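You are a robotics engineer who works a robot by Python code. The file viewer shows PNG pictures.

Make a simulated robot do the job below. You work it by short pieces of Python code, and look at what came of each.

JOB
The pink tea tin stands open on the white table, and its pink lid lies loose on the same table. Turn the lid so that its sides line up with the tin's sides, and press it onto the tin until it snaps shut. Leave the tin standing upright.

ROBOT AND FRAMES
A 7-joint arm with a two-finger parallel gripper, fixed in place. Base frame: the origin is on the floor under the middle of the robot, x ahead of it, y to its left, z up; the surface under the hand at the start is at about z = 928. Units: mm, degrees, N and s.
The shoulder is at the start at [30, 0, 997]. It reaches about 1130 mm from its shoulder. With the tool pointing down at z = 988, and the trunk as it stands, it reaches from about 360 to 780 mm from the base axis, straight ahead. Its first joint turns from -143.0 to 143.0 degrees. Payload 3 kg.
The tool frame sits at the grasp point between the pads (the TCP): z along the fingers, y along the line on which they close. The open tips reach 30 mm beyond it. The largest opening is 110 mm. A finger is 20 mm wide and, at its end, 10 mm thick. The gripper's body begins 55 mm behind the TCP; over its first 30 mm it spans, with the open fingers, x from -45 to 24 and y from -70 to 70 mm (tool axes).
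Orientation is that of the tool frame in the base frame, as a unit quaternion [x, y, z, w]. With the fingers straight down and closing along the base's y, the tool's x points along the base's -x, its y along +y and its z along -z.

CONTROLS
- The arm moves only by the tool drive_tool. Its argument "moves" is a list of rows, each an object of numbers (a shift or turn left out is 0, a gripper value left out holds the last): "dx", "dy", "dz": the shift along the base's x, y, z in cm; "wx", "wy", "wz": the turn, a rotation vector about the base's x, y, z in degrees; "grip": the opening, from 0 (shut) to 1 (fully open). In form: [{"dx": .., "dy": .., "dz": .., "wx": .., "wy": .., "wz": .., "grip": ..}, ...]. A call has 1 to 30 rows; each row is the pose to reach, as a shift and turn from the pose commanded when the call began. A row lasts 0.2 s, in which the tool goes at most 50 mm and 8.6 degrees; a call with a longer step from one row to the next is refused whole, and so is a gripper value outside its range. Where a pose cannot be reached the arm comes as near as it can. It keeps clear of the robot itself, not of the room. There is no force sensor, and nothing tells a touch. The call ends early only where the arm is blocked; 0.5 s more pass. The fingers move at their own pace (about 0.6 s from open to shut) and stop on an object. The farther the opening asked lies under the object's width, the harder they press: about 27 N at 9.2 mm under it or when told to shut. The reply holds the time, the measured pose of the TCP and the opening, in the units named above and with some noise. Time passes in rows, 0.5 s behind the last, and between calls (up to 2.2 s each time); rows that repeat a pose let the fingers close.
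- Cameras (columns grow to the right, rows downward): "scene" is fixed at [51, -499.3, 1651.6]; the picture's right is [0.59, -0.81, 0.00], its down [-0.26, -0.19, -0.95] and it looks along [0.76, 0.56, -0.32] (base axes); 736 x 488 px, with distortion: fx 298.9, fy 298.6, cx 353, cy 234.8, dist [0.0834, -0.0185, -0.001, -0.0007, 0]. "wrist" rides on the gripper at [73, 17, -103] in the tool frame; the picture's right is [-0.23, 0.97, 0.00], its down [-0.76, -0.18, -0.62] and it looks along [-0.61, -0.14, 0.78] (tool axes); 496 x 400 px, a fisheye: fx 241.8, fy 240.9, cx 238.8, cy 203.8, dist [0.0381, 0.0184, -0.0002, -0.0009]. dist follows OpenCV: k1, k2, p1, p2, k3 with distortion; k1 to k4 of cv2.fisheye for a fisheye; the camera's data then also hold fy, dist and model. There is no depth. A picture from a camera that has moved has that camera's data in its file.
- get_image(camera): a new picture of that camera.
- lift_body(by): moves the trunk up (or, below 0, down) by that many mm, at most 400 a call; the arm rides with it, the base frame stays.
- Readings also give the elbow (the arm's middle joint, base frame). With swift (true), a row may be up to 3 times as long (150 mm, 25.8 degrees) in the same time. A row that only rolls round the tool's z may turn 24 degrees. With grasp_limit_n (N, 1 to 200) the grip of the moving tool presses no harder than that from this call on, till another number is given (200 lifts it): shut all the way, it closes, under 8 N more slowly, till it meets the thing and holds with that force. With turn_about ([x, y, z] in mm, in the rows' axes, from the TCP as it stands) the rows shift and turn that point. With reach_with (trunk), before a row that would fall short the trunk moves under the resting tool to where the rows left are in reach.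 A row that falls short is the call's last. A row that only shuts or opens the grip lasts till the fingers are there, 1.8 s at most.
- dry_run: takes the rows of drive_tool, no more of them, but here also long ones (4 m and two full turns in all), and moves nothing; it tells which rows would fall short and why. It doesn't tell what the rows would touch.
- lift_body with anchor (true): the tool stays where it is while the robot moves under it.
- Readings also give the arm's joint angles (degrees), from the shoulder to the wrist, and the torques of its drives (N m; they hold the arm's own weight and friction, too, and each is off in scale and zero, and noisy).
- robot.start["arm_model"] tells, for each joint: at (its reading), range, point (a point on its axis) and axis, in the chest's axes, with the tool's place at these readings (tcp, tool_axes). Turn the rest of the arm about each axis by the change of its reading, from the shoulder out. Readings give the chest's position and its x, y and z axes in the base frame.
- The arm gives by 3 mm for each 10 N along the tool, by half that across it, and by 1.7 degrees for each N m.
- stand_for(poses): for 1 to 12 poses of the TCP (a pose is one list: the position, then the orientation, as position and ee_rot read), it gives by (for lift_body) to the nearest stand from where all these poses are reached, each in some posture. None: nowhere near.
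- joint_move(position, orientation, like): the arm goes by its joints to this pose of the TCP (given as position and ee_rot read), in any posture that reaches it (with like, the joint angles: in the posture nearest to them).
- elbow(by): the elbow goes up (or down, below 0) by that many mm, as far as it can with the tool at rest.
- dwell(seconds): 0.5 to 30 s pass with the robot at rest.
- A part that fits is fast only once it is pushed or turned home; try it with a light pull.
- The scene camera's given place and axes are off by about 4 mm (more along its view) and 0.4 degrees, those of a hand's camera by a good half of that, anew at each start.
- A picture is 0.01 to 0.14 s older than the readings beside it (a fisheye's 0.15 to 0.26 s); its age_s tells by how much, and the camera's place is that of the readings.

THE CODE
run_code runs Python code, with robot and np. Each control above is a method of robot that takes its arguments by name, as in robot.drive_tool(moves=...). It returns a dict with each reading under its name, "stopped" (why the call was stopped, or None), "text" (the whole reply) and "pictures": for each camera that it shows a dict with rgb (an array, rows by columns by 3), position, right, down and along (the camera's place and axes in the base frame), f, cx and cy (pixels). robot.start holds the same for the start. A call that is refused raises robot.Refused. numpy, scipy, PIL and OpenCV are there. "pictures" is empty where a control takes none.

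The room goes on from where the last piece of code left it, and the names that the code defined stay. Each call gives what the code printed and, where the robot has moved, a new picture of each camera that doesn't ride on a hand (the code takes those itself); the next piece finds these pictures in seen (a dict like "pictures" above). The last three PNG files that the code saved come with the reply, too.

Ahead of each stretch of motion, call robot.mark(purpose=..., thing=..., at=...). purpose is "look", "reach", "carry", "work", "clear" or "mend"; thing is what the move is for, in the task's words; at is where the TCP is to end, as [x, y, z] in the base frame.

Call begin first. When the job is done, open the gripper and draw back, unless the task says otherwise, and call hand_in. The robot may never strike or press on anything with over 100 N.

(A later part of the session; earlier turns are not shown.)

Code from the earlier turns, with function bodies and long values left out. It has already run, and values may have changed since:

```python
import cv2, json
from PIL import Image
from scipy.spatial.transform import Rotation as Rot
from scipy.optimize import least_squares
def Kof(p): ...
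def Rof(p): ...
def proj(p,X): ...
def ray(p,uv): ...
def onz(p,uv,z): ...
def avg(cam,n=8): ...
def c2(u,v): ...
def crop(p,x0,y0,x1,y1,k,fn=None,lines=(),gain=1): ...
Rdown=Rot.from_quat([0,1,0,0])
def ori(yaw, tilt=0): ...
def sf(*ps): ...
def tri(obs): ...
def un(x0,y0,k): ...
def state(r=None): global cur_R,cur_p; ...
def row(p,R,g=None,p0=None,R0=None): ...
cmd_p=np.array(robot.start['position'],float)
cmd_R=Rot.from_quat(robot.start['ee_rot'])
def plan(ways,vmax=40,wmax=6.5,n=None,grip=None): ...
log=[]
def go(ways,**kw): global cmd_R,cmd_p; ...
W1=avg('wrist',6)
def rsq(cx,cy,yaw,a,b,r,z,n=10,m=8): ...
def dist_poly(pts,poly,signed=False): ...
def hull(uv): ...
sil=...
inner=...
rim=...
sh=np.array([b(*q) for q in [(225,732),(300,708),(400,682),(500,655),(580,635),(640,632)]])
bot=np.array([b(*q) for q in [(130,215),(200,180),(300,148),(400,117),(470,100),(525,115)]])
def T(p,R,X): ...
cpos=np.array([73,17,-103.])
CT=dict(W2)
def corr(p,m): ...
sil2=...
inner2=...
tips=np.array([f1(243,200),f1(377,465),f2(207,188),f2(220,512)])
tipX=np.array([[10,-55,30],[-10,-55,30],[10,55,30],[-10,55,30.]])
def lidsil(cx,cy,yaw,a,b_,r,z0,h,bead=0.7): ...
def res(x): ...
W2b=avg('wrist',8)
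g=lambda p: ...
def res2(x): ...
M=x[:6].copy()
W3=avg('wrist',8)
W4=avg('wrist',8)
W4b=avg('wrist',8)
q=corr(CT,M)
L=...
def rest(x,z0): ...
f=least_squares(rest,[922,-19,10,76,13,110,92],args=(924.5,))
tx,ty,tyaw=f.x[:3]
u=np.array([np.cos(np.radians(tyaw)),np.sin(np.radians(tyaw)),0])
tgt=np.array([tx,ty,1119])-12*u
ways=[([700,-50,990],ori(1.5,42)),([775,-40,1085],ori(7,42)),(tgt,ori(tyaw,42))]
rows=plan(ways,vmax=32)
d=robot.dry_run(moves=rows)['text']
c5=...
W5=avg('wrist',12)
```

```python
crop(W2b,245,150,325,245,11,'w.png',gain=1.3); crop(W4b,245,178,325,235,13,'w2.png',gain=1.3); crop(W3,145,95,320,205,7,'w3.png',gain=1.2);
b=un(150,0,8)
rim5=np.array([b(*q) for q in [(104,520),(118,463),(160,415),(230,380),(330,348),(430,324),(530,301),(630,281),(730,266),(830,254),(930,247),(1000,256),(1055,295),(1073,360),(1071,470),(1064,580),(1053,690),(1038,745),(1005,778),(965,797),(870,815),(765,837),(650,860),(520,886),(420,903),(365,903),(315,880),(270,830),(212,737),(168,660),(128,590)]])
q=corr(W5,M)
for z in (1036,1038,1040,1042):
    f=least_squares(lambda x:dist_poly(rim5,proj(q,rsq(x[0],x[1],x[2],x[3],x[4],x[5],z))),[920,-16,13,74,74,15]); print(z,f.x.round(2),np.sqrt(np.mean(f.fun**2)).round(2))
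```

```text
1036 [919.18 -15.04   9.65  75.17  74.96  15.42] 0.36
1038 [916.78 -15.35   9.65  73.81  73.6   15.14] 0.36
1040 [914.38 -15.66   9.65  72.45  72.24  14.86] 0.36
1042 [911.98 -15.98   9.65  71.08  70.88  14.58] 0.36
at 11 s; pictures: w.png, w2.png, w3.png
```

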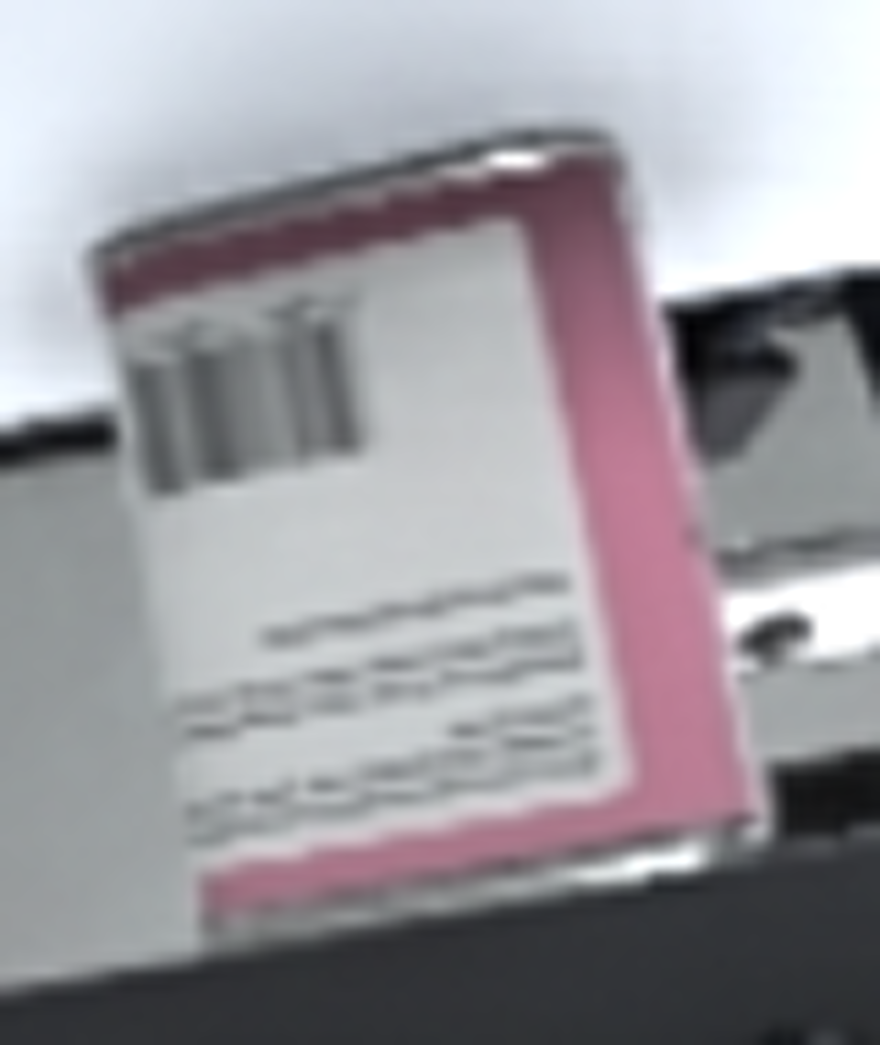

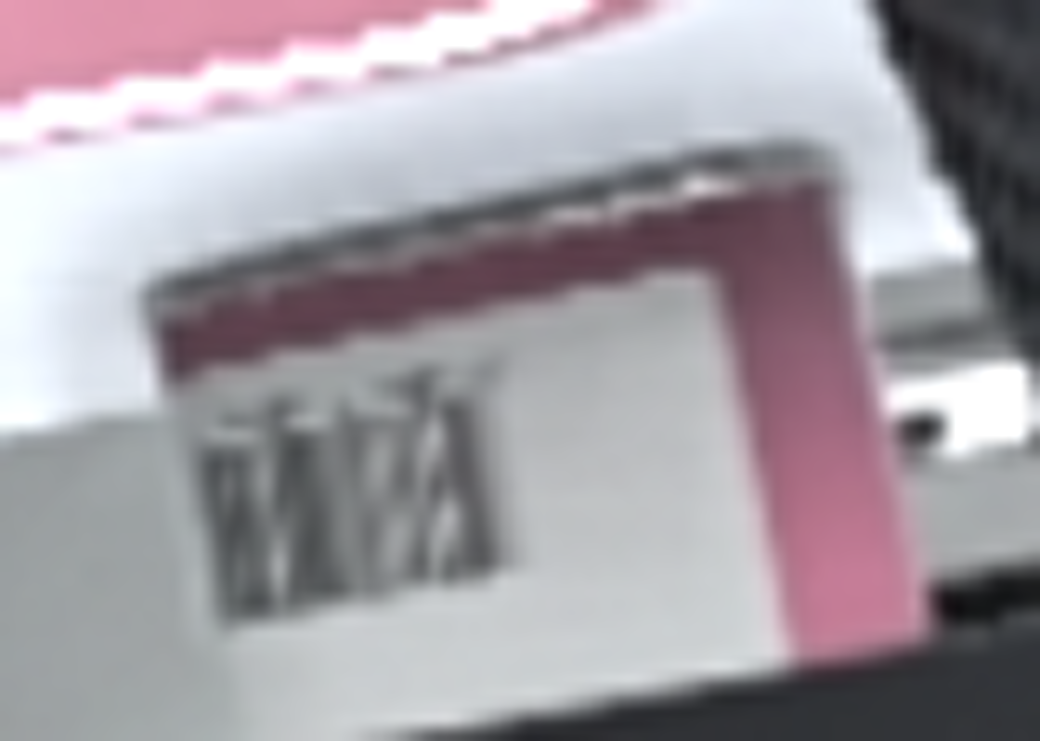

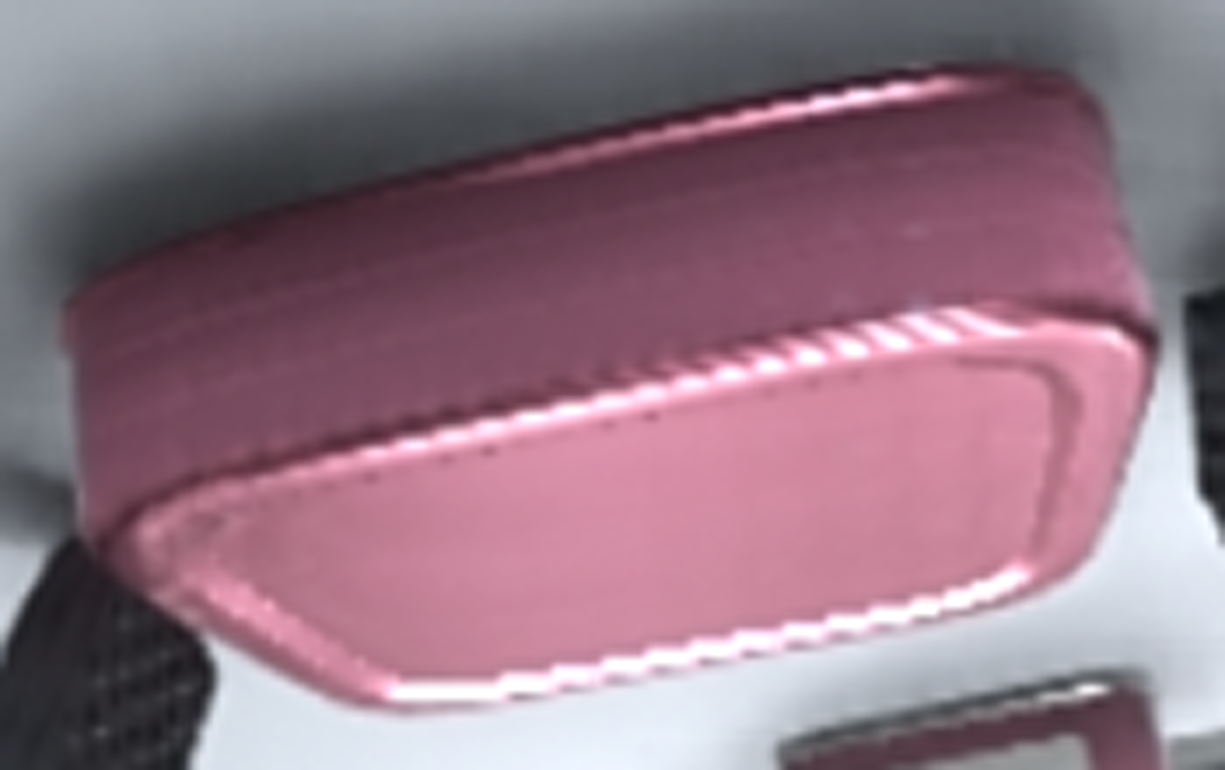

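```python
from scipy.ndimage import map_coordinates, gaussian_filter1d
def chan(p,c):
    I=p['rgb'].astype(float)
    return {'L':I@[.3,.59,.11],'G':I[...,1],'C':I[...,0]-I[...,1]}[c]
def refine(p,pts,c='G',mode='step',step=2.5,rng=1.3,closed=False):
    pts=np.array(pts,float)
    if closed: pts=np.vstack([pts,pts[:1]])
    s=np.r_[0,np.cumsum(np.linalg.norm(np.diff(pts,axis=0),axis=1))]
    from scipy.interpolate import Akima1DInterpolator,interp1d
    f=Akima1DInterpolator(s,pts) if len(pts)>3 else interp1d(s,pts,axis=0)
    t=np.linspace(0.3,s[-1]-.3,max(2,int(s[-1]/step))); P=f(t); Tn=f(t+.25)-f(t-.25); Tn/=np.linalg.norm(Tn,axis=1)[:,None]; N=np.c_[-Tn[:,1],Tn[:,0]]
    I=chan(p,c); d=np.arange(-3,3.01,.05); out=[]
    for x,tt,n in zip(P,Tn,N):
        pr=np.mean([map_coordinates(I,(x+k*tt+d[:,None]*n).T[::-1],order=3,mode='nearest') for k in (-1,-.5,0,.5,1)],0)
        g=np.abs(gaussian_filter1d(pr,8,order=1)) if mode=='step' else (gaussian_filter1d(pr,6) if mode=='ridge' else -gaussian_filter1d(pr,6))
        ok=np.where(np.abs(d)<=rng)[0]; i=ok[np.argmax(g[ok])]
        if i in (ok[0],ok[-1]): continue
        out.append(x+d[i]*n)
    return np.array(out).reshape(-1,2)
def Z(x0,y0,k,pts): b=un(x0,y0,k); return np.array([b(*q) for q in pts])
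E={}
# lid silhouettes
s3=[(62,325),(85,288),(150,255),(250,222),(400,178),(550,143),(700,112),(850,84),(980,63),(1060,72),(1100,105),(1120,200),(1153,330),(1148,390),(1120,490),(1095,555),(1060,590),(960,620),(800,651),(650,680),(500,706),(410,716),(350,705),(270,668),(215,637)]
s3l=[(80,530),(74,440),(68,360)]
s4=[(56,322),(80,285),(150,250),(250,217),(400,173),(550,138),(700,107),(850,79),(980,58),(1060,67),(1100,100),(1120,200),(1148,300)]
s4b=[(1120,475),(1095,545),(1060,583),(960,614),(800,646),(650,675),(500,701),(410,711),(350,700),(280,668)]
s5=[(58,318),(80,278),(150,243),(250,208),(400,166),(550,131),(700,100),(850,72),(980,54),(1055,63),(1098,98),(1118,200),(1150,325),(1142,385),(1118,485),(1092,550),(1055,586),(960,615),(800,647),(650,676),(500,701),(410,712),(350,700),(270,662),(180,612),(110,567),(78,525),(70,430),(64,350)]
E['lid1']=refine(W1,sil,'C',closed=True,step=3); E['lid2']=refine(W2b,sil2,'C',closed=True,step=3)
E['lid3']=np.vstack([refine(W3,Z(145,95,7,s3),'C',step=4),refine(W3,Z(145,95,7,s3l),'C',step=4)])
E['lid4']=np.vstack([refine(W4b,Z(145,95,7,s),'C',step=4) for s in (s4,s4b,[(76,525),(69,440),(63,360)])])
E['lid5']=refine(W5,Z(145,95,7,s5),'C',step=4)
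E['in1']=refine(W1,inner,'G','valley',step=4);E['in2']=refine(W2b,inner2,'G','valley',step=4)
# tin
E['rim5n']=refine(W5,rim5[1:13],'G',step=3)
E['rim5r']=np.vstack([refine(W5,rim5[13:20],'G','ridge',step=3),refine(W5,np.vstack([rim5[25:],rim5[:1]]),'G','ridge',step=3)])
E['rim5f']=refine(W5,rim5[20:25],'C','ridge',step=3)
E['rim1']=np.vstack([refine(W1,rim[:6],'G','ridge',step=3),refine(W1,rim[7:12],'G','ridge',step=3)])
E['sh5']=refine(W5,Z(150,0,8,[(105,255),(170,205),(260,172),(380,138),(500,110),(620,86),(750,66),(880,54),(960,66)]),'C',step=3)
E['sh2']=refine(W2b,Z(245,150,11,[(230,915),(400,882),(560,850),(720,820)]),'C')
E['sh1']=refine(W1,sh,'C')
E['lt5']=refine(W5,Z(150,0,8,[(108,215),(160,170),(260,132),(380,97),(500,68),(620,43),(780,17)]),'C',step=3)
E['lt2']=refine(W2b,Z(245,150,11,[(220,872),(400,836),(600,797)]),'C')
E['lt1']=refine(W1,Z(240,130,10,[(230,690),(380,645),(520,608)]),'C')
E['lb1']=refine(W1,Z(240,130,10,[(160,266),(300,215),(425,178)]),'C')
E['lb2']=refine(W2b,Z(245,150,11,[(130,308),(300,262),(490,222)]),'C')
E['lb4']=refine(W4b,Z(245,178,13,[(200,377),(430,322),(680,272)]),'C')
E['lr1']=refine(W1,Z(240,130,10,[(462,200),(505,390),(545,570)]),'C')
E['lr2']=refine(W2b,Z(245,150,11,[(530,250),(583,500),(632,760)]),'C')
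E['lr4']=refine(W4b,Z(245,178,13,[(725,300),(757,470),(790,630)]),'C')
E['lr5']=Z(150,0,8,[(812,3)])
E['bot1']=refine(W1,bot,'G'); E['bot2']=refine(W2b,Z(245,150,11,[(100,243),(200,207),(350,165),(500,132),(590,128)]),'G'); E['bot4']=refine(W4b,Z(245,178,13,[(160,282),(300,240),(500,195),(700,152),(800,140)]),'G')
E['side1']=np.vstack([refine(W1,Z(240,130,10,[(135,270),(158,410)]),'G'),refine(W1,Z(240,130,10,[(165,450),(190,580),(212,700)]),'G')])
E['side5']=np.vstack([refine(W5,Z(150,0,8,[(945,5),(968,60)]),'G'),refine(W5,Z(150,0,8,[(108,10),(100,120),(96,230)]),'G')])
print({k:len(v) for k,v in E.items()})
def campose(p,R):
    q=dict(CT); q['position']=p+R.apply(cpos); q['right'],q['down'],q['along']=R.apply(Rof(CT)); return q
def fuse(Wp,r_,cp,cR):
    qs=[Wp,campose(np.array(r_['position']),Rot.from_quat(r_['ee_rot'])),campose(np.array(cp,float),cR)]
    print('  ',[(q['position']-qs[2]['position']).round(1).tolist() for q in qs[:2]],[Rot.from_matrix(Rof(q).T@Rof(qs[2])).as_rotvec(degrees=True).round(2).tolist() for q in qs[:2]])
    o=dict(Wp)
    for k in ('position','right','down','along'): o[k]=np.mean([q[k] for q in qs],0)
    return o
V={1:fuse(W1,log[0],[635,-35,1075],ori(-4,37)),2:fuse(W2b,log[1],[668,-50,1003],ori(0,42)),3:fuse(W3,log[2],[693.5,-51,956.5],ori(.7,42)),4:fuse(W4b,log[3],[693.5,-51,956.5],ori(.7,42)),5:fuse(W5,log[4],*c5)}
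```

```text
{'lid1': 83, 'lid2': 106, 'lid3': 94, 'lid4': 84, 'lid5': 100, 'in1': 37, 'in2': 31, 'rim5n': 41, 'rim5r': 34, 'rim5f': 17, 'rim1': 23, 'sh5': 37, 'sh2': 18, 'sh1': 17, 'lt5': 29, 'lt2': 14, 'lt1': 12, 'lb1': 11, 'lb2': 13, 'lb4': 15, 'lr1': 15, 'lr2': 18, 'lr4': 10, 'lr5': 1, 'bot1': 15, 'bot2': 17, 'bot4': 20, 'side1': 15, 'side5': 11}
   [[0.2, -0.0, 1.0], [-0.3, -0.4, 1.4]] [[-0.1, -0.06, 0.16], [-0.07, -0.08, 0.23]]
   [[0.9, 0.5, -1.0], [-1.0, -0.2, 0.6]] [[-0.19, -0.02, 0.19], [-0.19, 0.06, 0.17]]
   [[1.4, 0.2, 0.8], [-0.5, 1.2, 0.6]] [[0.01, 0.3, -0.0], [-0.14, 0.16, -0.02]]
   [[-0.4, 1.3, 0.2], [-0.4, 0.8, 0.1]] [[0.28, 0.06, 0.21], [0.18, -0.09, 0.11]]
   [[0.7, -0.5, 0.2], [0.7, 0.1, 0.4]] [[-0.33, 0.02, -0.05], [-0.37, -0.06, -0.03]]
at 11 s; pictures: none, as the robot has not moved
```

```python
def fuse(Wp,r_,cp,cR):
    qs=[Wp,campose(np.array(r_['position']),Rot.from_quat(r_['ee_rot'])),campose(np.array(cp,float),cR)]
    o=dict(Wp)
    o['position']=np.average([q['position'] for q in qs],0,[.4,.4,.2])
    for k in ('right','down','along'): o[k]=np.average([q[k] for q in qs],0,[.45,.45,.1])
    return o
V={1:fuse(W1,log[0],[635,-35,1075],ori(-4,37)),2:fuse(W2b,log[1],[668,-50,1003],ori(0,42)),3:fuse(W3,log[2],[693.5,-51,956.5],ori(.7,42)),4:fuse(W4b,log[3],[693.5,-51,956.5],ori(.7,42)),5:fuse(W5,log[4],*c5)}
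def rsq(cx,cy,yaw,a,b,r,z,n=9,m=5):
    t=np.radians(np.linspace(0,90,n)); arcs=[]
    for k,(sx,sy) in enumerate(((1,1),(-1,1),(-1,-1),(1,-1))):
        arcs.append(np.c_[sx*(a/2-r)+r*np.cos(t+k*np.pi/2),sy*(b/2-r)+r*np.sin(t+k*np.pi/2)])
    s=np.linspace(0,1,m+2)[1:-1,None]; pts=[]
    for i in range(4): pts+=[arcs[i],arcs[i][-1]*(1-s)+arcs[(i+1)%4][0]*s]
    P=np.vstack(pts+[arcs[0][:1]]); c,s=np.cos(np.radians(yaw)),np.sin(np.radians(yaw))
    return np.c_[cx+c*P[:,0]-s*P[:,1],cy+s*P[:,0]+c*P[:,1],np.full(len(P),z)]
def sil_d(pts,q,rings):
    # silhouette through the hull in an undistorted (pinhole) plane, in pixels
    Rq=Rof(q); ctr=np.vstack(rings).mean(0)-q['position']; ctr/=np.linalg.norm(ctr)
    e1=np.cross(ctr,[0,0,1.]);e1/=np.linalg.norm(e1);e2=np.cross(ctr,e1);B=np.array([e1,e2,ctr])
    c=(np.vstack(rings)-q['position'])@B.T; r_=ray(q,pts)@B.T
    return dist_poly(r_[:,:2]/r_[:,2:]*q['f'],hull(c[:,:2]/c[:,2:]*q['f']))
P0=dict(m=np.zeros(6),z0=925.,lid=np.array([705,-51,.7]),la=77.,lr=15.,lh=19.,bead=.8,ch=2.,ins=6.2,ri=12.,hi=18.,l4=np.zeros(2),l5=np.array([921,-16,1088,0,0,13.]),
        tin=np.array([917.,-15,9.7]),na=74.,nr=15.,th=113.,wt=.5,ba=76.,br=16.,hs=93.,lt=87.,lb=11.,ly=20.,bb=.8,tw=9.4,tz=29.4)
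for k in V: P0['n%d'%k]=np.zeros(6)
def pack(P): return np.concatenate([np.atleast_1d(v) for v in P.values()])
def unpack(x,P0):
    o={};i=0
    for k,v in P0.items():
        n=np.size(v); o[k]=x[i:i+n] if np.ndim(v) else x[i]; i+=n
    return o
def lidrings(P):
    a,r,h,bd,ch=P['la'],P['lr'],P['lh'],P['bead'],P['ch']
    return [rsq(0,0,0,a+2*bd,a+2*bd,r+bd,1.0),rsq(0,0,0,a+2*bd-1.4,a+2*bd-1.4,r+bd-.7,0.1),rsq(0,0,0,a,a,r,h-ch),rsq(0,0,0,a-.6*ch,a-.6*ch,r-.3*ch,h-.3*ch),rsq(0,0,0,a-2*ch,a-2*ch,r-ch,h)]
def place(rings,pose):
    R=Rot.from_euler('xyz',pose[3:],degrees=True); return [R.apply(x)+pose[:3] for x in rings]
held={5:'l5'}
def resid(P,detail=False):
    o={}; sg=.35
    o['pri']=np.r_[P['m']/[1.5,1.5,1.5,.2,.2,.2],(P['z0']-928)/4,(P['tw']-10)/1,(P['tz']-30)/.7,(P['bead']-.7)/.5,(P['bb']-.7)/.5,(P['wt']-.5)/.3,(P['ch']-2)/1.5,P['l4']/1.5,P['l5'][3:5]/1.]
    Q={}
    for k in V:
        o['n%d'%k]=P['n%d'%k]/[.45,.45,.45,.08,.08,.08]; Q[k]=corr(V[k],P['m']+P['n%d'%k])
    z0=P['z0']; LR=lidrings(P); lp=np.r_[P['lid'][:2],z0,0,0,P['lid'][2]]
    for k in (1,2,3): o['lid%d'%k]=sil_d(E['lid%d'%k],Q[k],place(LR,lp))/sg/2
    o['lid4']=sil_d(E['lid4'],Q[4],place(LR,lp+[0,P['l4'][0],0,0,0,P['l4'][1]]))/sg/2
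    for k,nm in held.items(): o['lid%d'%k]=sil_d(E['lid%d'%k],Q[k],place(LR,P[nm]))/sg/2
    a=P['la']-2*P['ins']
    for k in (1,2): o['in%d'%k]=dist_poly(E['in%d'%k],proj(Q[k],rsq(*P['lid'],a,a,P['ri'],z0+P['hi'])))/sg/2
    t=P['tin']; na,nr,ba,br=P['na'],P['nr'],P['ba'],P['br']
    cur={'rim':rsq(*t,na,na,nr,z0+P['th']),'rimn':rsq(*t,na-2*P['wt'],na-2*P['wt'],nr-P['wt'],z0+P['th']),'sh':rsq(*t,ba,ba,br,z0+P['hs']),'lt':rsq(*t,ba,ba,br,z0+P['lt']),'lb':rsq(*t,ba,ba,br,z0+P['lb']),'bot':rsq(*t,ba+2*P['bb'],ba+2*P['bb'],br+P['bb'],z0+.5)}
    cur['lr']=place([np.c_[np.full(12,-ba/2),np.full(12,P['ly']),np.linspace(0,100,12)]],np.r_[t[:2],z0,0,0,t[2]])[0]
    import re
    for nm,pts in E.items():
        g=re.match(r'([a-z]+)(\d+)([a-z]*)',nm); base,k,suf=g.group(1),int(g.group(2)),g.group(3)
        if base in('lid','in') or len(pts)==0: continue
        if base=='side': o[nm]=sil_d(pts,Q[k],[rsq(*t,ba,ba,br,z0),cur['sh']])/sg/2; continue
        c=cur['rimn'] if suf=='n' else cur[base]
        if base in('sh','lt','lb','bot'): c=c[14:42]
        o[nm]=dist_poly(pts,proj(Q[k],c))/sg/2
    X=tipX.copy();X[:,0]*=P['tw']/10;X[:,2]=P['tz']
    o['tips']=(proj(corr(CT,P['m']),X)-tips).ravel()/.4
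    if 'extra' in globals(): o.update(extra(P,Q))
    return (o,Q,cur) if detail else np.concatenate(list(o.values()))
def solve(P0):
    f=least_squares(lambda x:resid(unpack(x,P0)),pack(P0),loss='soft_l1',f_scale=1.5,x_scale='jac',max_nfev=40)
    P=unpack(f.x,P0); C=np.linalg.inv(f.jac.T@f.jac); sd=unpack(np.sqrt(np.diag(C)),P0)
    for k in P: print(k,np.round(P[k],2),'+-',np.round(sd[k],2))
    o,Q,cur=resid(P,True); print({k:round(float(np.sqrt(np.mean(v**2))),2) for k,v in o.items()})
    idx=unpack(np.arange(len(f.x)),P0)
    for k,nm in held.items():
        d=np.r_[P['tin'][:2]-P[nm][:2],P[nm][2]-P['z0']-P['th'],P['tin'][2]-P[nm][5]]
        s=[np.sqrt(C[i,i]+C[j,j]-2*C[i,j]) for i,j in zip(idx['tin'],idx[nm][[0,1,5]])]
        print('view',k,'tin-lid x,y / gap / yaw',d.round(2),'+-',np.round(s,2))
    return P,Q,cur
import time;t0=time.time()
P,Q,cur=solve(P0);print(time.time()-t0)
crop(Q[5],145,0,320,205,5,'w.png',gain=1.3,lines=[(c,(0,255,0)) for c in cur.values()]+[(c,(0,255,255)) for c in place(lidrings(P),P['l5'])[::2]]);
```

```text
m [-1.4  -0.18  1.45  0.07 -0.1  -0.04] +- [0.41 0.5  0.64 0.09 0.13 0.07]
z0 925.49 +- 0.71
lid [703.26 -50.67   0.2 ] +- [0.74 0.34 0.21]
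la 75.18 +- 0.35
lr 12.98 +- 0.36
lh 18.71 +- 0.18
bead 0.77 +- 0.14
ch 1.23 +- 0.41
ins 5.84 +- 0.18
ri 12.2 +- 0.67
hi 18.07 +- 0.18
l4 [-0.28 -0.53] +- [0.37 0.36]
l5 [ 918.64  -17.81 1087.92   -0.36   -0.43   12.89] +- [0.94 0.44 0.71 0.2  0.18 0.35]
tin [914.7  -15.29   9.49] +- [0.99 0.45 0.26]
na 72.81 +- 0.42
nr 14.43 +- 0.53
th 113.95 +- 0.42
wt 0.38 +- 0.22
ba 72.99 +- 0.72
br 13.87 +- 0.79
hs 91.81 +- 0.32
lt 86.52 +- 0.32
lb 11.34 +- 0.26
ly 22.81 +- 0.32
bb 0.58 +- 0.46
tw 9.42 +- 0.16
tz 29.58 +- 0.71
n1 [ 0.41 -0.25  0.59 -0.05 -0.06 -0.01] +- [0.41 0.41 0.44 0.07 0.07 0.07]
n2 [ 0.23  1.3  -0.58 -0.04 -0.01 -0.  ] +- [0.32 0.4  0.38 0.07 0.06 0.07]
n3 [-0.08 -0.35 -0.51  0.02 -0.03  0.04] +- [0.3  0.35 0.36 0.07 0.08 0.08]
n4 [-0.46 -0.1   0.48  0.15  0.08  0.02] +- [0.46 0.35 0.36 0.08 0.08 0.07]
n5 [-0.07  0.1  -0.02 -0.02 -0.   -0.04] +- [0.41 0.44 0.43 0.08 0.08 0.08]
{'pri': 0.5, 'n1': 0.8, 'n2': 1.33, 'n3': 0.63, 'n4': 1.07, 'n5': 0.27, 'lid1': 0.52, 'lid2': 0.48, 'lid3': 0.71, 'lid4': 0.75, 'lid5': 0.58, 'in1': 0.26, 'in2': 0.22, 'rim5n': 0.84, 'rim5r': 0.58, 'rim5f': 0.49, 'rim1': 0.76, 'sh5': 0.47, 'sh2': 0.18, 'sh1': 0.23, 'lt5': 0.37, 'lt2': 0.13, 'lt1': 0.27, 'lb1': 0.11, 'lb2': 0.27, 'lb4': 0.29, 'lr1': 0.1, 'lr2': 0.14, 'lr4': 0.22, 'lr5': 0.3, 'bot1': 0.23, 'bot2': 0.25, 'bot4': 0.29, 'side1': 0.59, 'side5': 0.74, 'tips': 0.39}
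view 5 tin-lid x,y / gap / yaw [-3.94  2.52 48.48 -3.4 ] +- [0.7  0.19 0.38]
9.15849757194519
at 11 s; pictures: w.png
```

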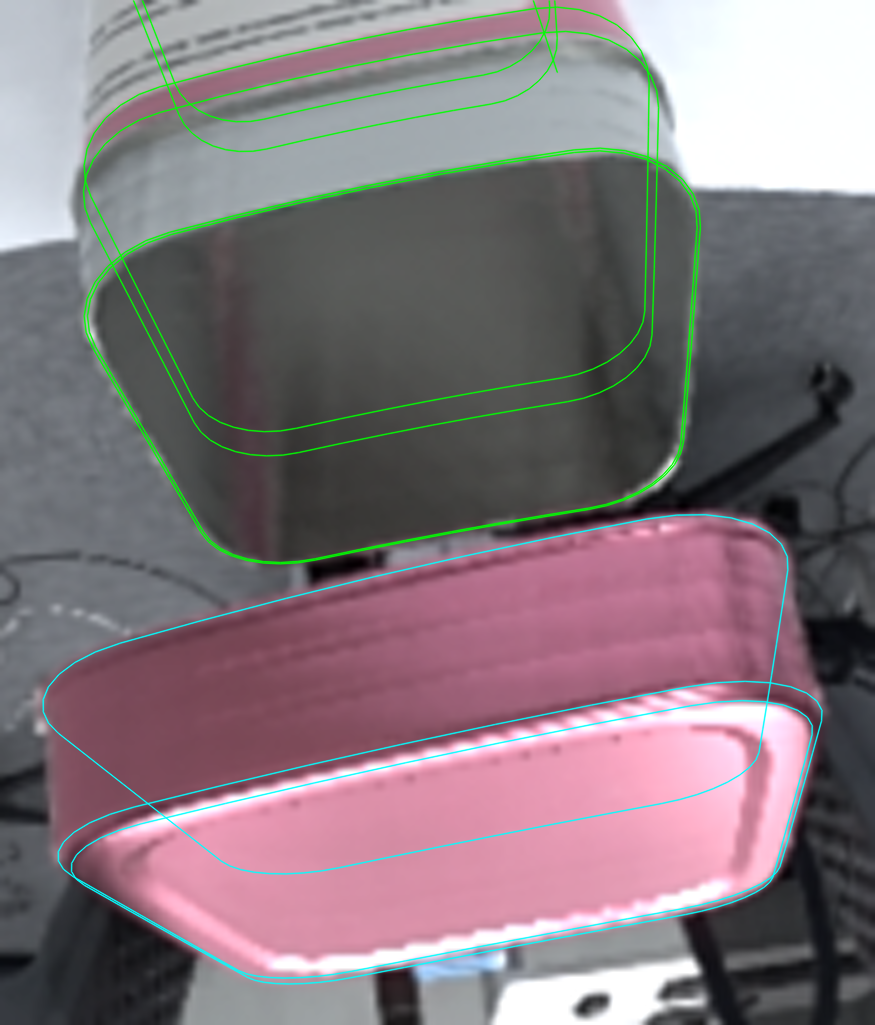

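```python
def lidpose_cmd(lid_now,lid_goal):
    Rn=Rot.from_euler('xyz',lid_now[3:],degrees=True); Rg=Rot.from_euler('xyz',lid_goal[3:],degrees=True); D=Rg*Rn.inv()
    return np.array(lid_goal[:3])+D.apply(cmd_p-lid_now[:3]), D*cmd_R
goal=np.r_[P['tin'][:2],P['z0']+P['th']+6,-0.2,0,P['tin'][2]]
gp,gR=lidpose_cmd(P['l5'],goal); print(gp,(gR*Rdown.inv()).as_euler('xyz',degrees=True))
mid=np.r_[gp[:2]+(cmd_p[:2]-gp[:2])*.15,gp[2]+18]
ways=[(mid,gR),(gp,gR)]
print(robot.dry_run(moves=plan(ways,n=7)+[row(gp-[0,0,35],gR,None,cmd_p,cmd_R)])['text'])
robot.mark(purpose='carry',thing='pink lid',at=[float(gp[0]),float(gp[1]),float(gp[2]-22)])
r=go(ways,n=7); c6=(cmd_p.copy(),cmd_R); r6=r
W6=avg('wrist',12); S6=avg('scene',8)
crop(W6,145,0,320,205,5,'w.png',gain=1.3); crop(S6,355,270,415,345,13,'s.png');
```

```text
[ 905.03223242  -15.799018   1076.59860829] [  0.2212475  -41.57470599   9.62799917]
every row is in reach
time_s: 13.1
position: [905.5, -15.4, 1077.8]
ee_rot: [-0.078, 0.932, 0.031, 0.353]
opening: 81.0
joint angles: [-25.1, 24.8, 19.4, 2.1, 8.6, 18.7, -27.9]
joint torques: [0.9, -27.38, -4.65, -5.06, 0.51, -0.86, -0.05]
elbow: [513.4, 1.7, 1271.7]
joints allow a turn about the tool's z of: [200.0, -150.0]
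trunk travel left (down, up): [-375.0, 115.0]
chest position: [0.9, -0.5, 1074.8]
chest axes: [[1.0, 0.0, -0.0008], [0.0, 1.0, 0.0], [0.0008, 0.0, 1.0]]
stopped None err [0.5 0.4 1.2] [-0.02  0.07 -0.15]
at 13 s; pictures: scene, w.png, s.png
```

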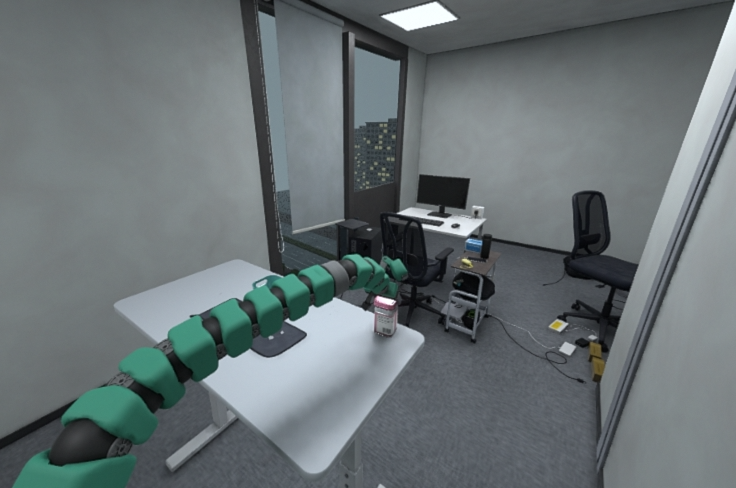

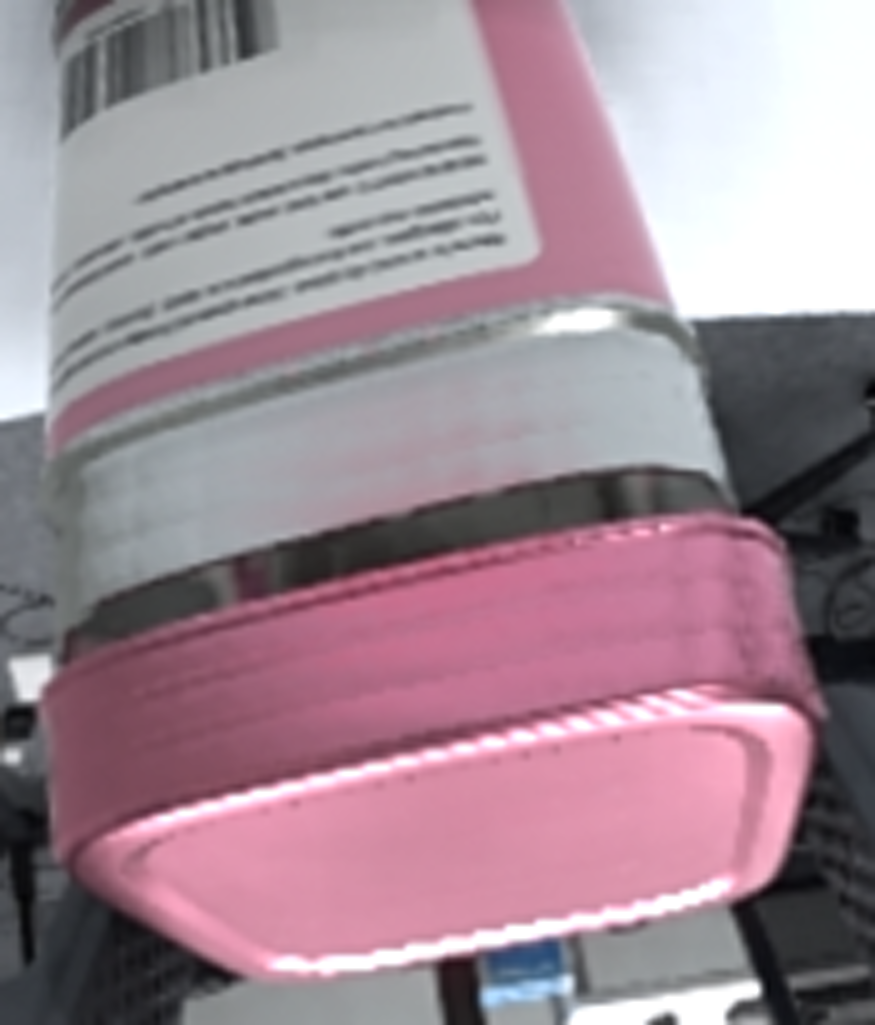

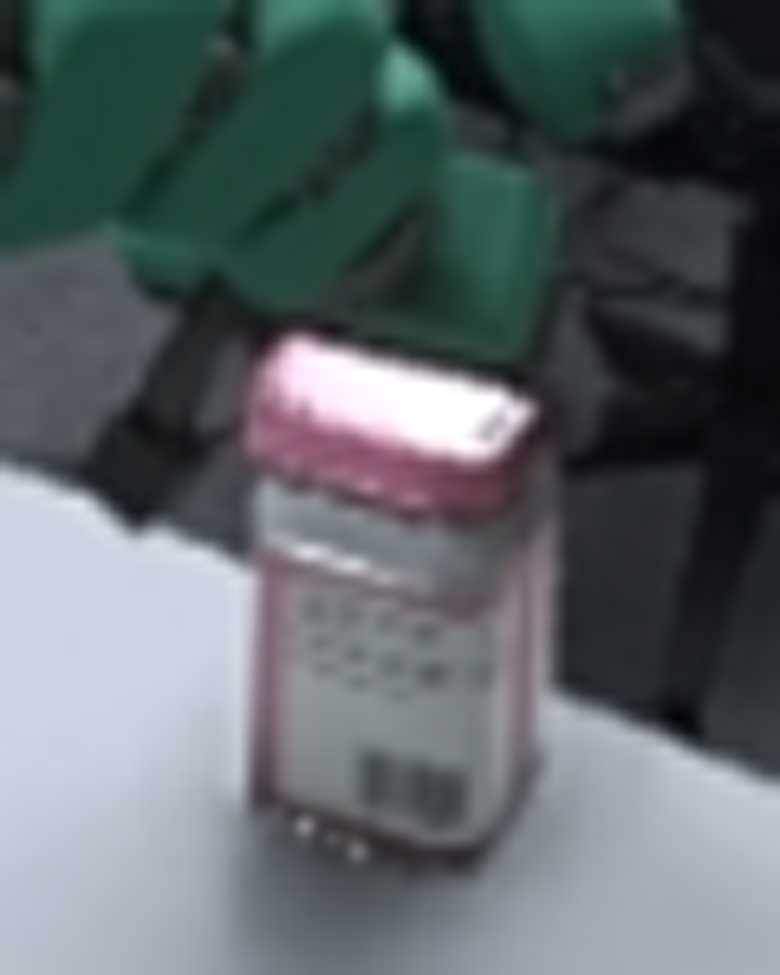

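```python
V[6]=fuse(W6,r6,*c6)
z5=lambda pts:Z(145,0,5,pts)
E['lid6']=refine(W6,Z(145,95,7,s5),'C',step=4)
E['rim6n']=refine(W6,z5([(75,630),(110,600),(200,566),(300,540),(400,515),(500,492),(600,472),(670,467),(715,483)]),'G',step=3)
E['sh6']=refine(W6,z5([(60,455),(110,420),(200,385),(300,355),(400,329),(500,306),(600,293),(660,304)]),'C',step=3)
E['lt6']=refine(W6,z5([(62,415),(110,385),(200,352),(300,321),(400,294),(510,267)]),'C',step=3)
E['lr6']=refine(W6,z5([(474,10),(506,120),(537,235)]),'C',step=3)
E['side6']=np.vstack([refine(W6,z5([(568,10),(618,140),(672,290)]),'G',step=3),refine(W6,z5([(56,10),(55,60)]),'G'),refine(W6,z5([(50,200),(48,300),(47,400)]),'G')])
held[6]='l6'; P['l6']=goal.copy(); P['n6']=np.zeros(6)
def extra(P,Q):
    # the lid keeps its place in the hand between views
    o={}
    def rel(k):
        l=P[held[k]];Rq=Rof(Q[k]); return Rq@(l[:3]-Q[k]['position']),Rot.from_matrix(Rq)*Rot.from_euler('xyz',l[3:],degrees=True)
    a,Ra=rel(5);b,Rb=rel(6); o['same']=np.r_[(a-b)/.15,(Ra*Rb.inv()).as_rotvec(degrees=True)/.15]
    return o
P,Q,cur=solve(P)
crop(Q[6],145,0,320,205,5,'w.png',gain=1.3,lines=[(c[14:42],(0,255,0)) for c in cur.values() if len(c)>20]+[(c,(0,255,255)) for c in place(lidrings(P),P['l6'])[::2]]);
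im=crop(W6,145,50,320,160,7,gain=1.3)
for k,v in E.items():
    if '6' in k:
        for u_ in v: cv2.circle(im,tuple(np.round((u_-[145,50]+.5)*7-.5).astype(int).tolist()),2,(255,255,0),-1)
Image.fromarray(im).save('e.png')
```

```text
m [-1.8  -0.13  1.45  0.04 -0.22 -0.13] +- [0.37 0.5  0.64 0.08 0.12 0.07]
z0 925.46 +- 0.7
lid [703.17 -50.6    0.25] +- [0.72 0.33 0.2 ]
la 75.14 +- 0.33
lr 12.99 +- 0.33
lh 18.71 +- 0.17
bead 0.77 +- 0.13
ch 1.18 +- 0.37
ins 5.83 +- 0.17
ri 12.24 +- 0.67
hi 18.08 +- 0.17
l4 [-0.36 -0.55] +- [0.37 0.37]
l5 [ 918.76  -17.74 1087.7    -0.25   -0.5    12.99] +- [0.86 0.37 0.68 0.17 0.16 0.27]
tin [914.44 -15.18   9.65] +- [0.87 0.36 0.21]
na 72.67 +- 0.37
nr 14.44 +- 0.42
th 114.0 +- 0.35
wt 0.41 +- 0.22
ba 72.45 +- 0.44
br 13.33 +- 0.5
hs 91.85 +- 0.3
lt 86.56 +- 0.3
lb 11.36 +- 0.26
ly 23.1 +- 0.16
bb 0.55 +- 0.46
tw 9.42 +- 0.16
tz 29.59 +- 0.7
n1 [ 0.28 -0.26  0.58 -0.05 -0.05  0.01] +- [0.39 0.41 0.44 0.07 0.07 0.07]
n2 [ 0.25  1.26 -0.6  -0.05 -0.01  0.01] +- [0.32 0.4  0.38 0.07 0.06 0.07]
n3 [ 0.04 -0.4  -0.55  0.02 -0.04  0.06] +- [0.29 0.35 0.36 0.07 0.08 0.08]
n4 [-0.41 -0.13  0.47  0.15  0.07  0.04] +- [0.44 0.35 0.36 0.08 0.08 0.08]
n5 [-0.02 -0.12  0.17 -0.02 -0.02 -0.03] +- [0.35 0.39 0.37 0.07 0.08 0.08]
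l6 [ 914.99  -14.2  1045.88    0.46   -0.19    9.44] +- [0.85 0.36 0.67 0.18 0.16 0.27]
n6 [-0.13  0.32 -0.16 -0.    0.   -0.25] +- [0.35 0.34 0.37 0.08 0.08 0.12]
{'pri': 0.6, 'n1': 0.73, 'n2': 1.31, 'n3': 0.71, 'n4': 1.03, 'n5': 0.26, 'n6': 1.32, 'lid1': 0.52, 'lid2': 0.47, 'lid3': 0.72, 'lid4': 0.77, 'lid5': 0.58, 'lid6': 0.64, 'in1': 0.26, 'in2': 0.22, 'rim5n': 0.85, 'rim5r': 0.58, 'rim5f': 0.51, 'rim1': 0.77, 'sh5': 0.46, 'sh2': 0.17, 'sh1': 0.22, 'lt5': 0.34, 'lt2': 0.12, 'lt1': 0.29, 'lb1': 0.1, 'lb2': 0.27, 'lb4': 0.28, 'lr1': 0.13, 'lr2': 0.12, 'lr4': 0.21, 'lr5': 0.95, 'bot1': 0.2, 'bot2': 0.26, 'bot4': 0.26, 'side1': 0.6, 'side5': 0.72, 'rim6n': 0.52, 'sh6': 0.42, 'lt6': 0.27, 'lr6': 0.22, 'side6': 0.67, 'tips': 0.4, 'same': 0.31}
view 5 tin-lid x,y / gap / yaw [-4.32  2.56 48.24 -3.34] +- [0.6  0.17 0.3 ]
view 6 tin-lid x,y / gap / yaw [-0.55 -0.98  6.42  0.21] +- [0.63 0.14 0.3 ]
at 13 s; pictures: w.png, e.png
```

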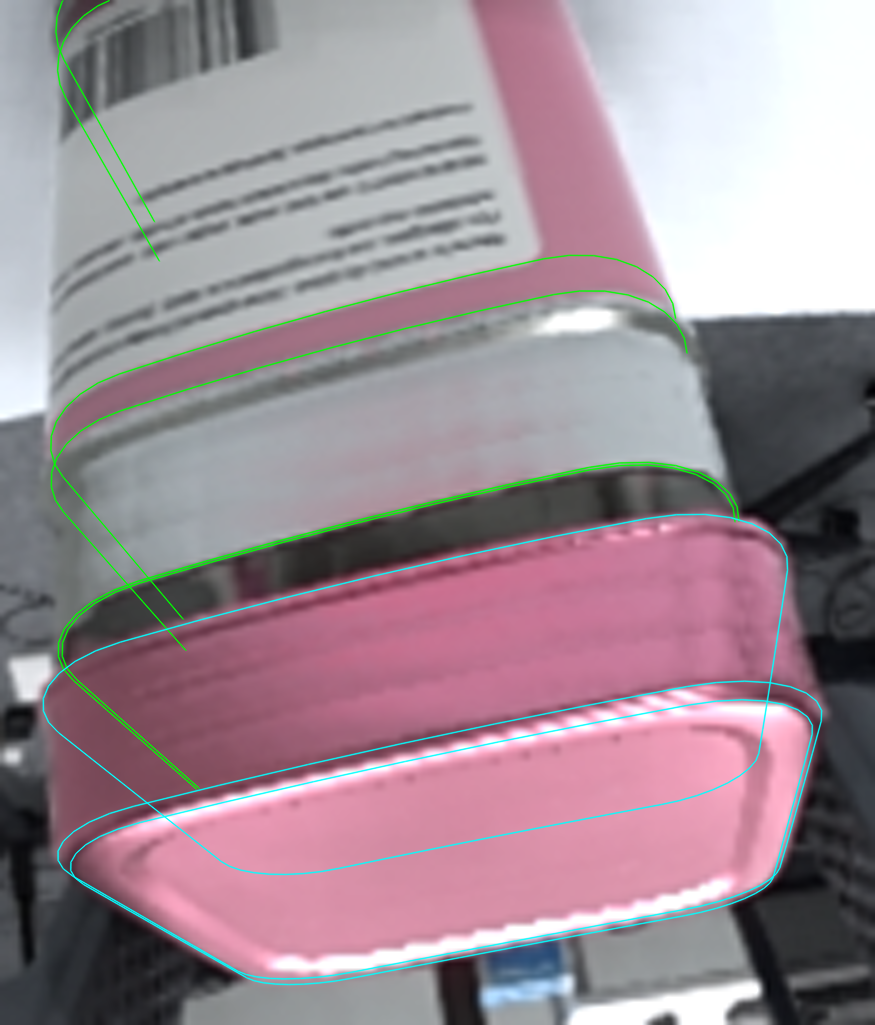

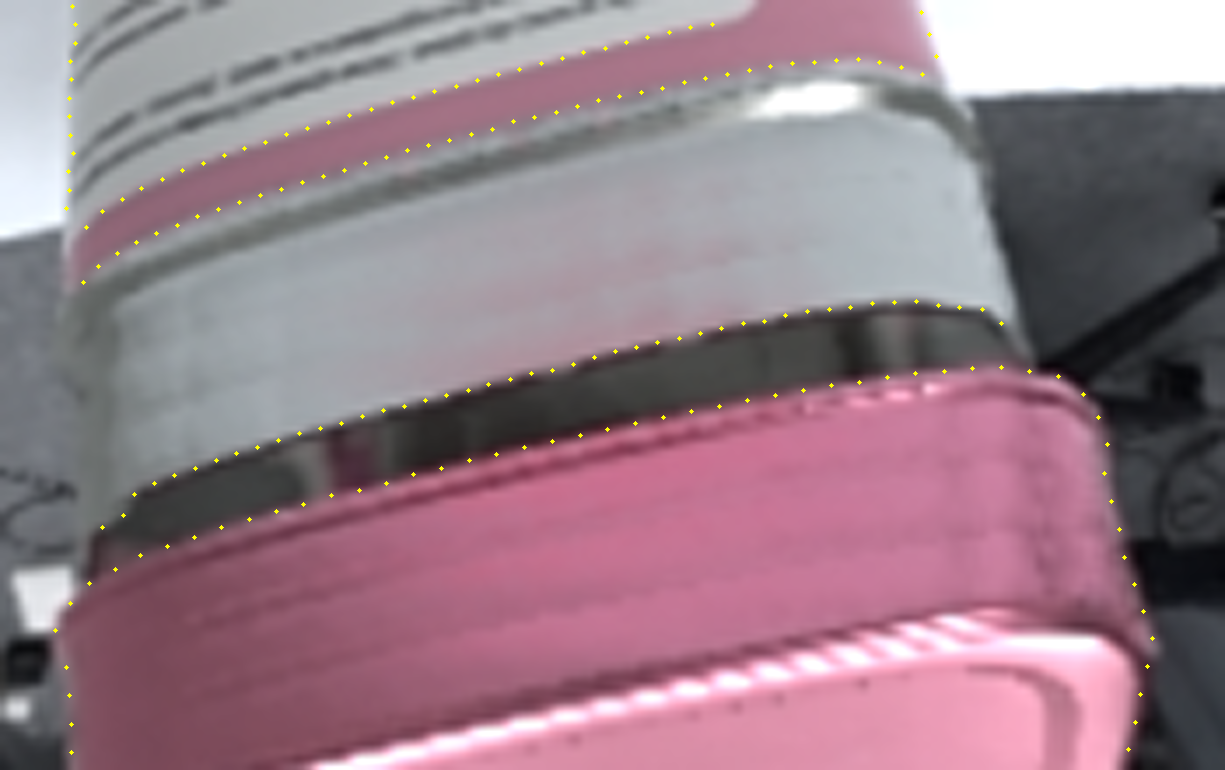

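```python
top=P['z0']+P['th']
g1=np.r_[P['tin'][:2],top+3,0.1,0,P['tin'][2]]; g2=g1.copy(); g2[2]=top-6
a1=lidpose_cmd(P['l6'],g1); a2=lidpose_cmd(P['l6'],g2); print(a1[0],a2[0])
robot.mark(purpose='carry',thing='pink lid',at=[float(a2[0][0]),float(a2[0][1]),float(a2[0][2]-10)])
r=go([a1,a2],n=6); c7=(cmd_p.copy(),cmd_R); r7=r
W7=avg('wrist',12); S7=avg('scene',8)
V[7]=fuse(W7,r7,*c7); q=corr(V[7],P['m'])
crop(q,145,0,320,205,5,'w.png',gain=1.3,lines=[(cur[c][14:42],(0,255,0)) for c in ('sh','lt','lb')]+[(cur['lr'],(0,255,0))]); crop(S7,355,270,415,345,13,'s.png');
```

```text
[ 904.5516285   -16.61105862 1073.20634508] [ 904.5516285   -16.61105862 1064.20634508]
time_s: 14.5
position: [904.5, -15.5, 1069.7]
ee_rot: [-0.082, 0.929, 0.029, 0.359]
opening: 81.1
joint angles: [-25.4, 24.5, 19.7, 3.0, 8.7, 17.4, -29.5]
joint torques: [-0.03, -7.46, -4.69, 13.1, -0.01, 6.92, 0.09]
elbow: [511.7, 1.0, 1269.7]
joints allow a turn about the tool's z of: [200.0, -150.0]
trunk travel left (down, up): [-371.0, 119.0]
chest position: [0.4, -0.6, 1074.9]
chest axes: [[1.0, 0.0, -0.0003], [0.0, 1.0, 0.0001], [0.0003, -0.0001, 1.0]]
stopped None err [-0.1  1.1  5.5] [ 0.06 -0.85 -0.01]
at 15 s; pictures: scene, w.png, s.png
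```

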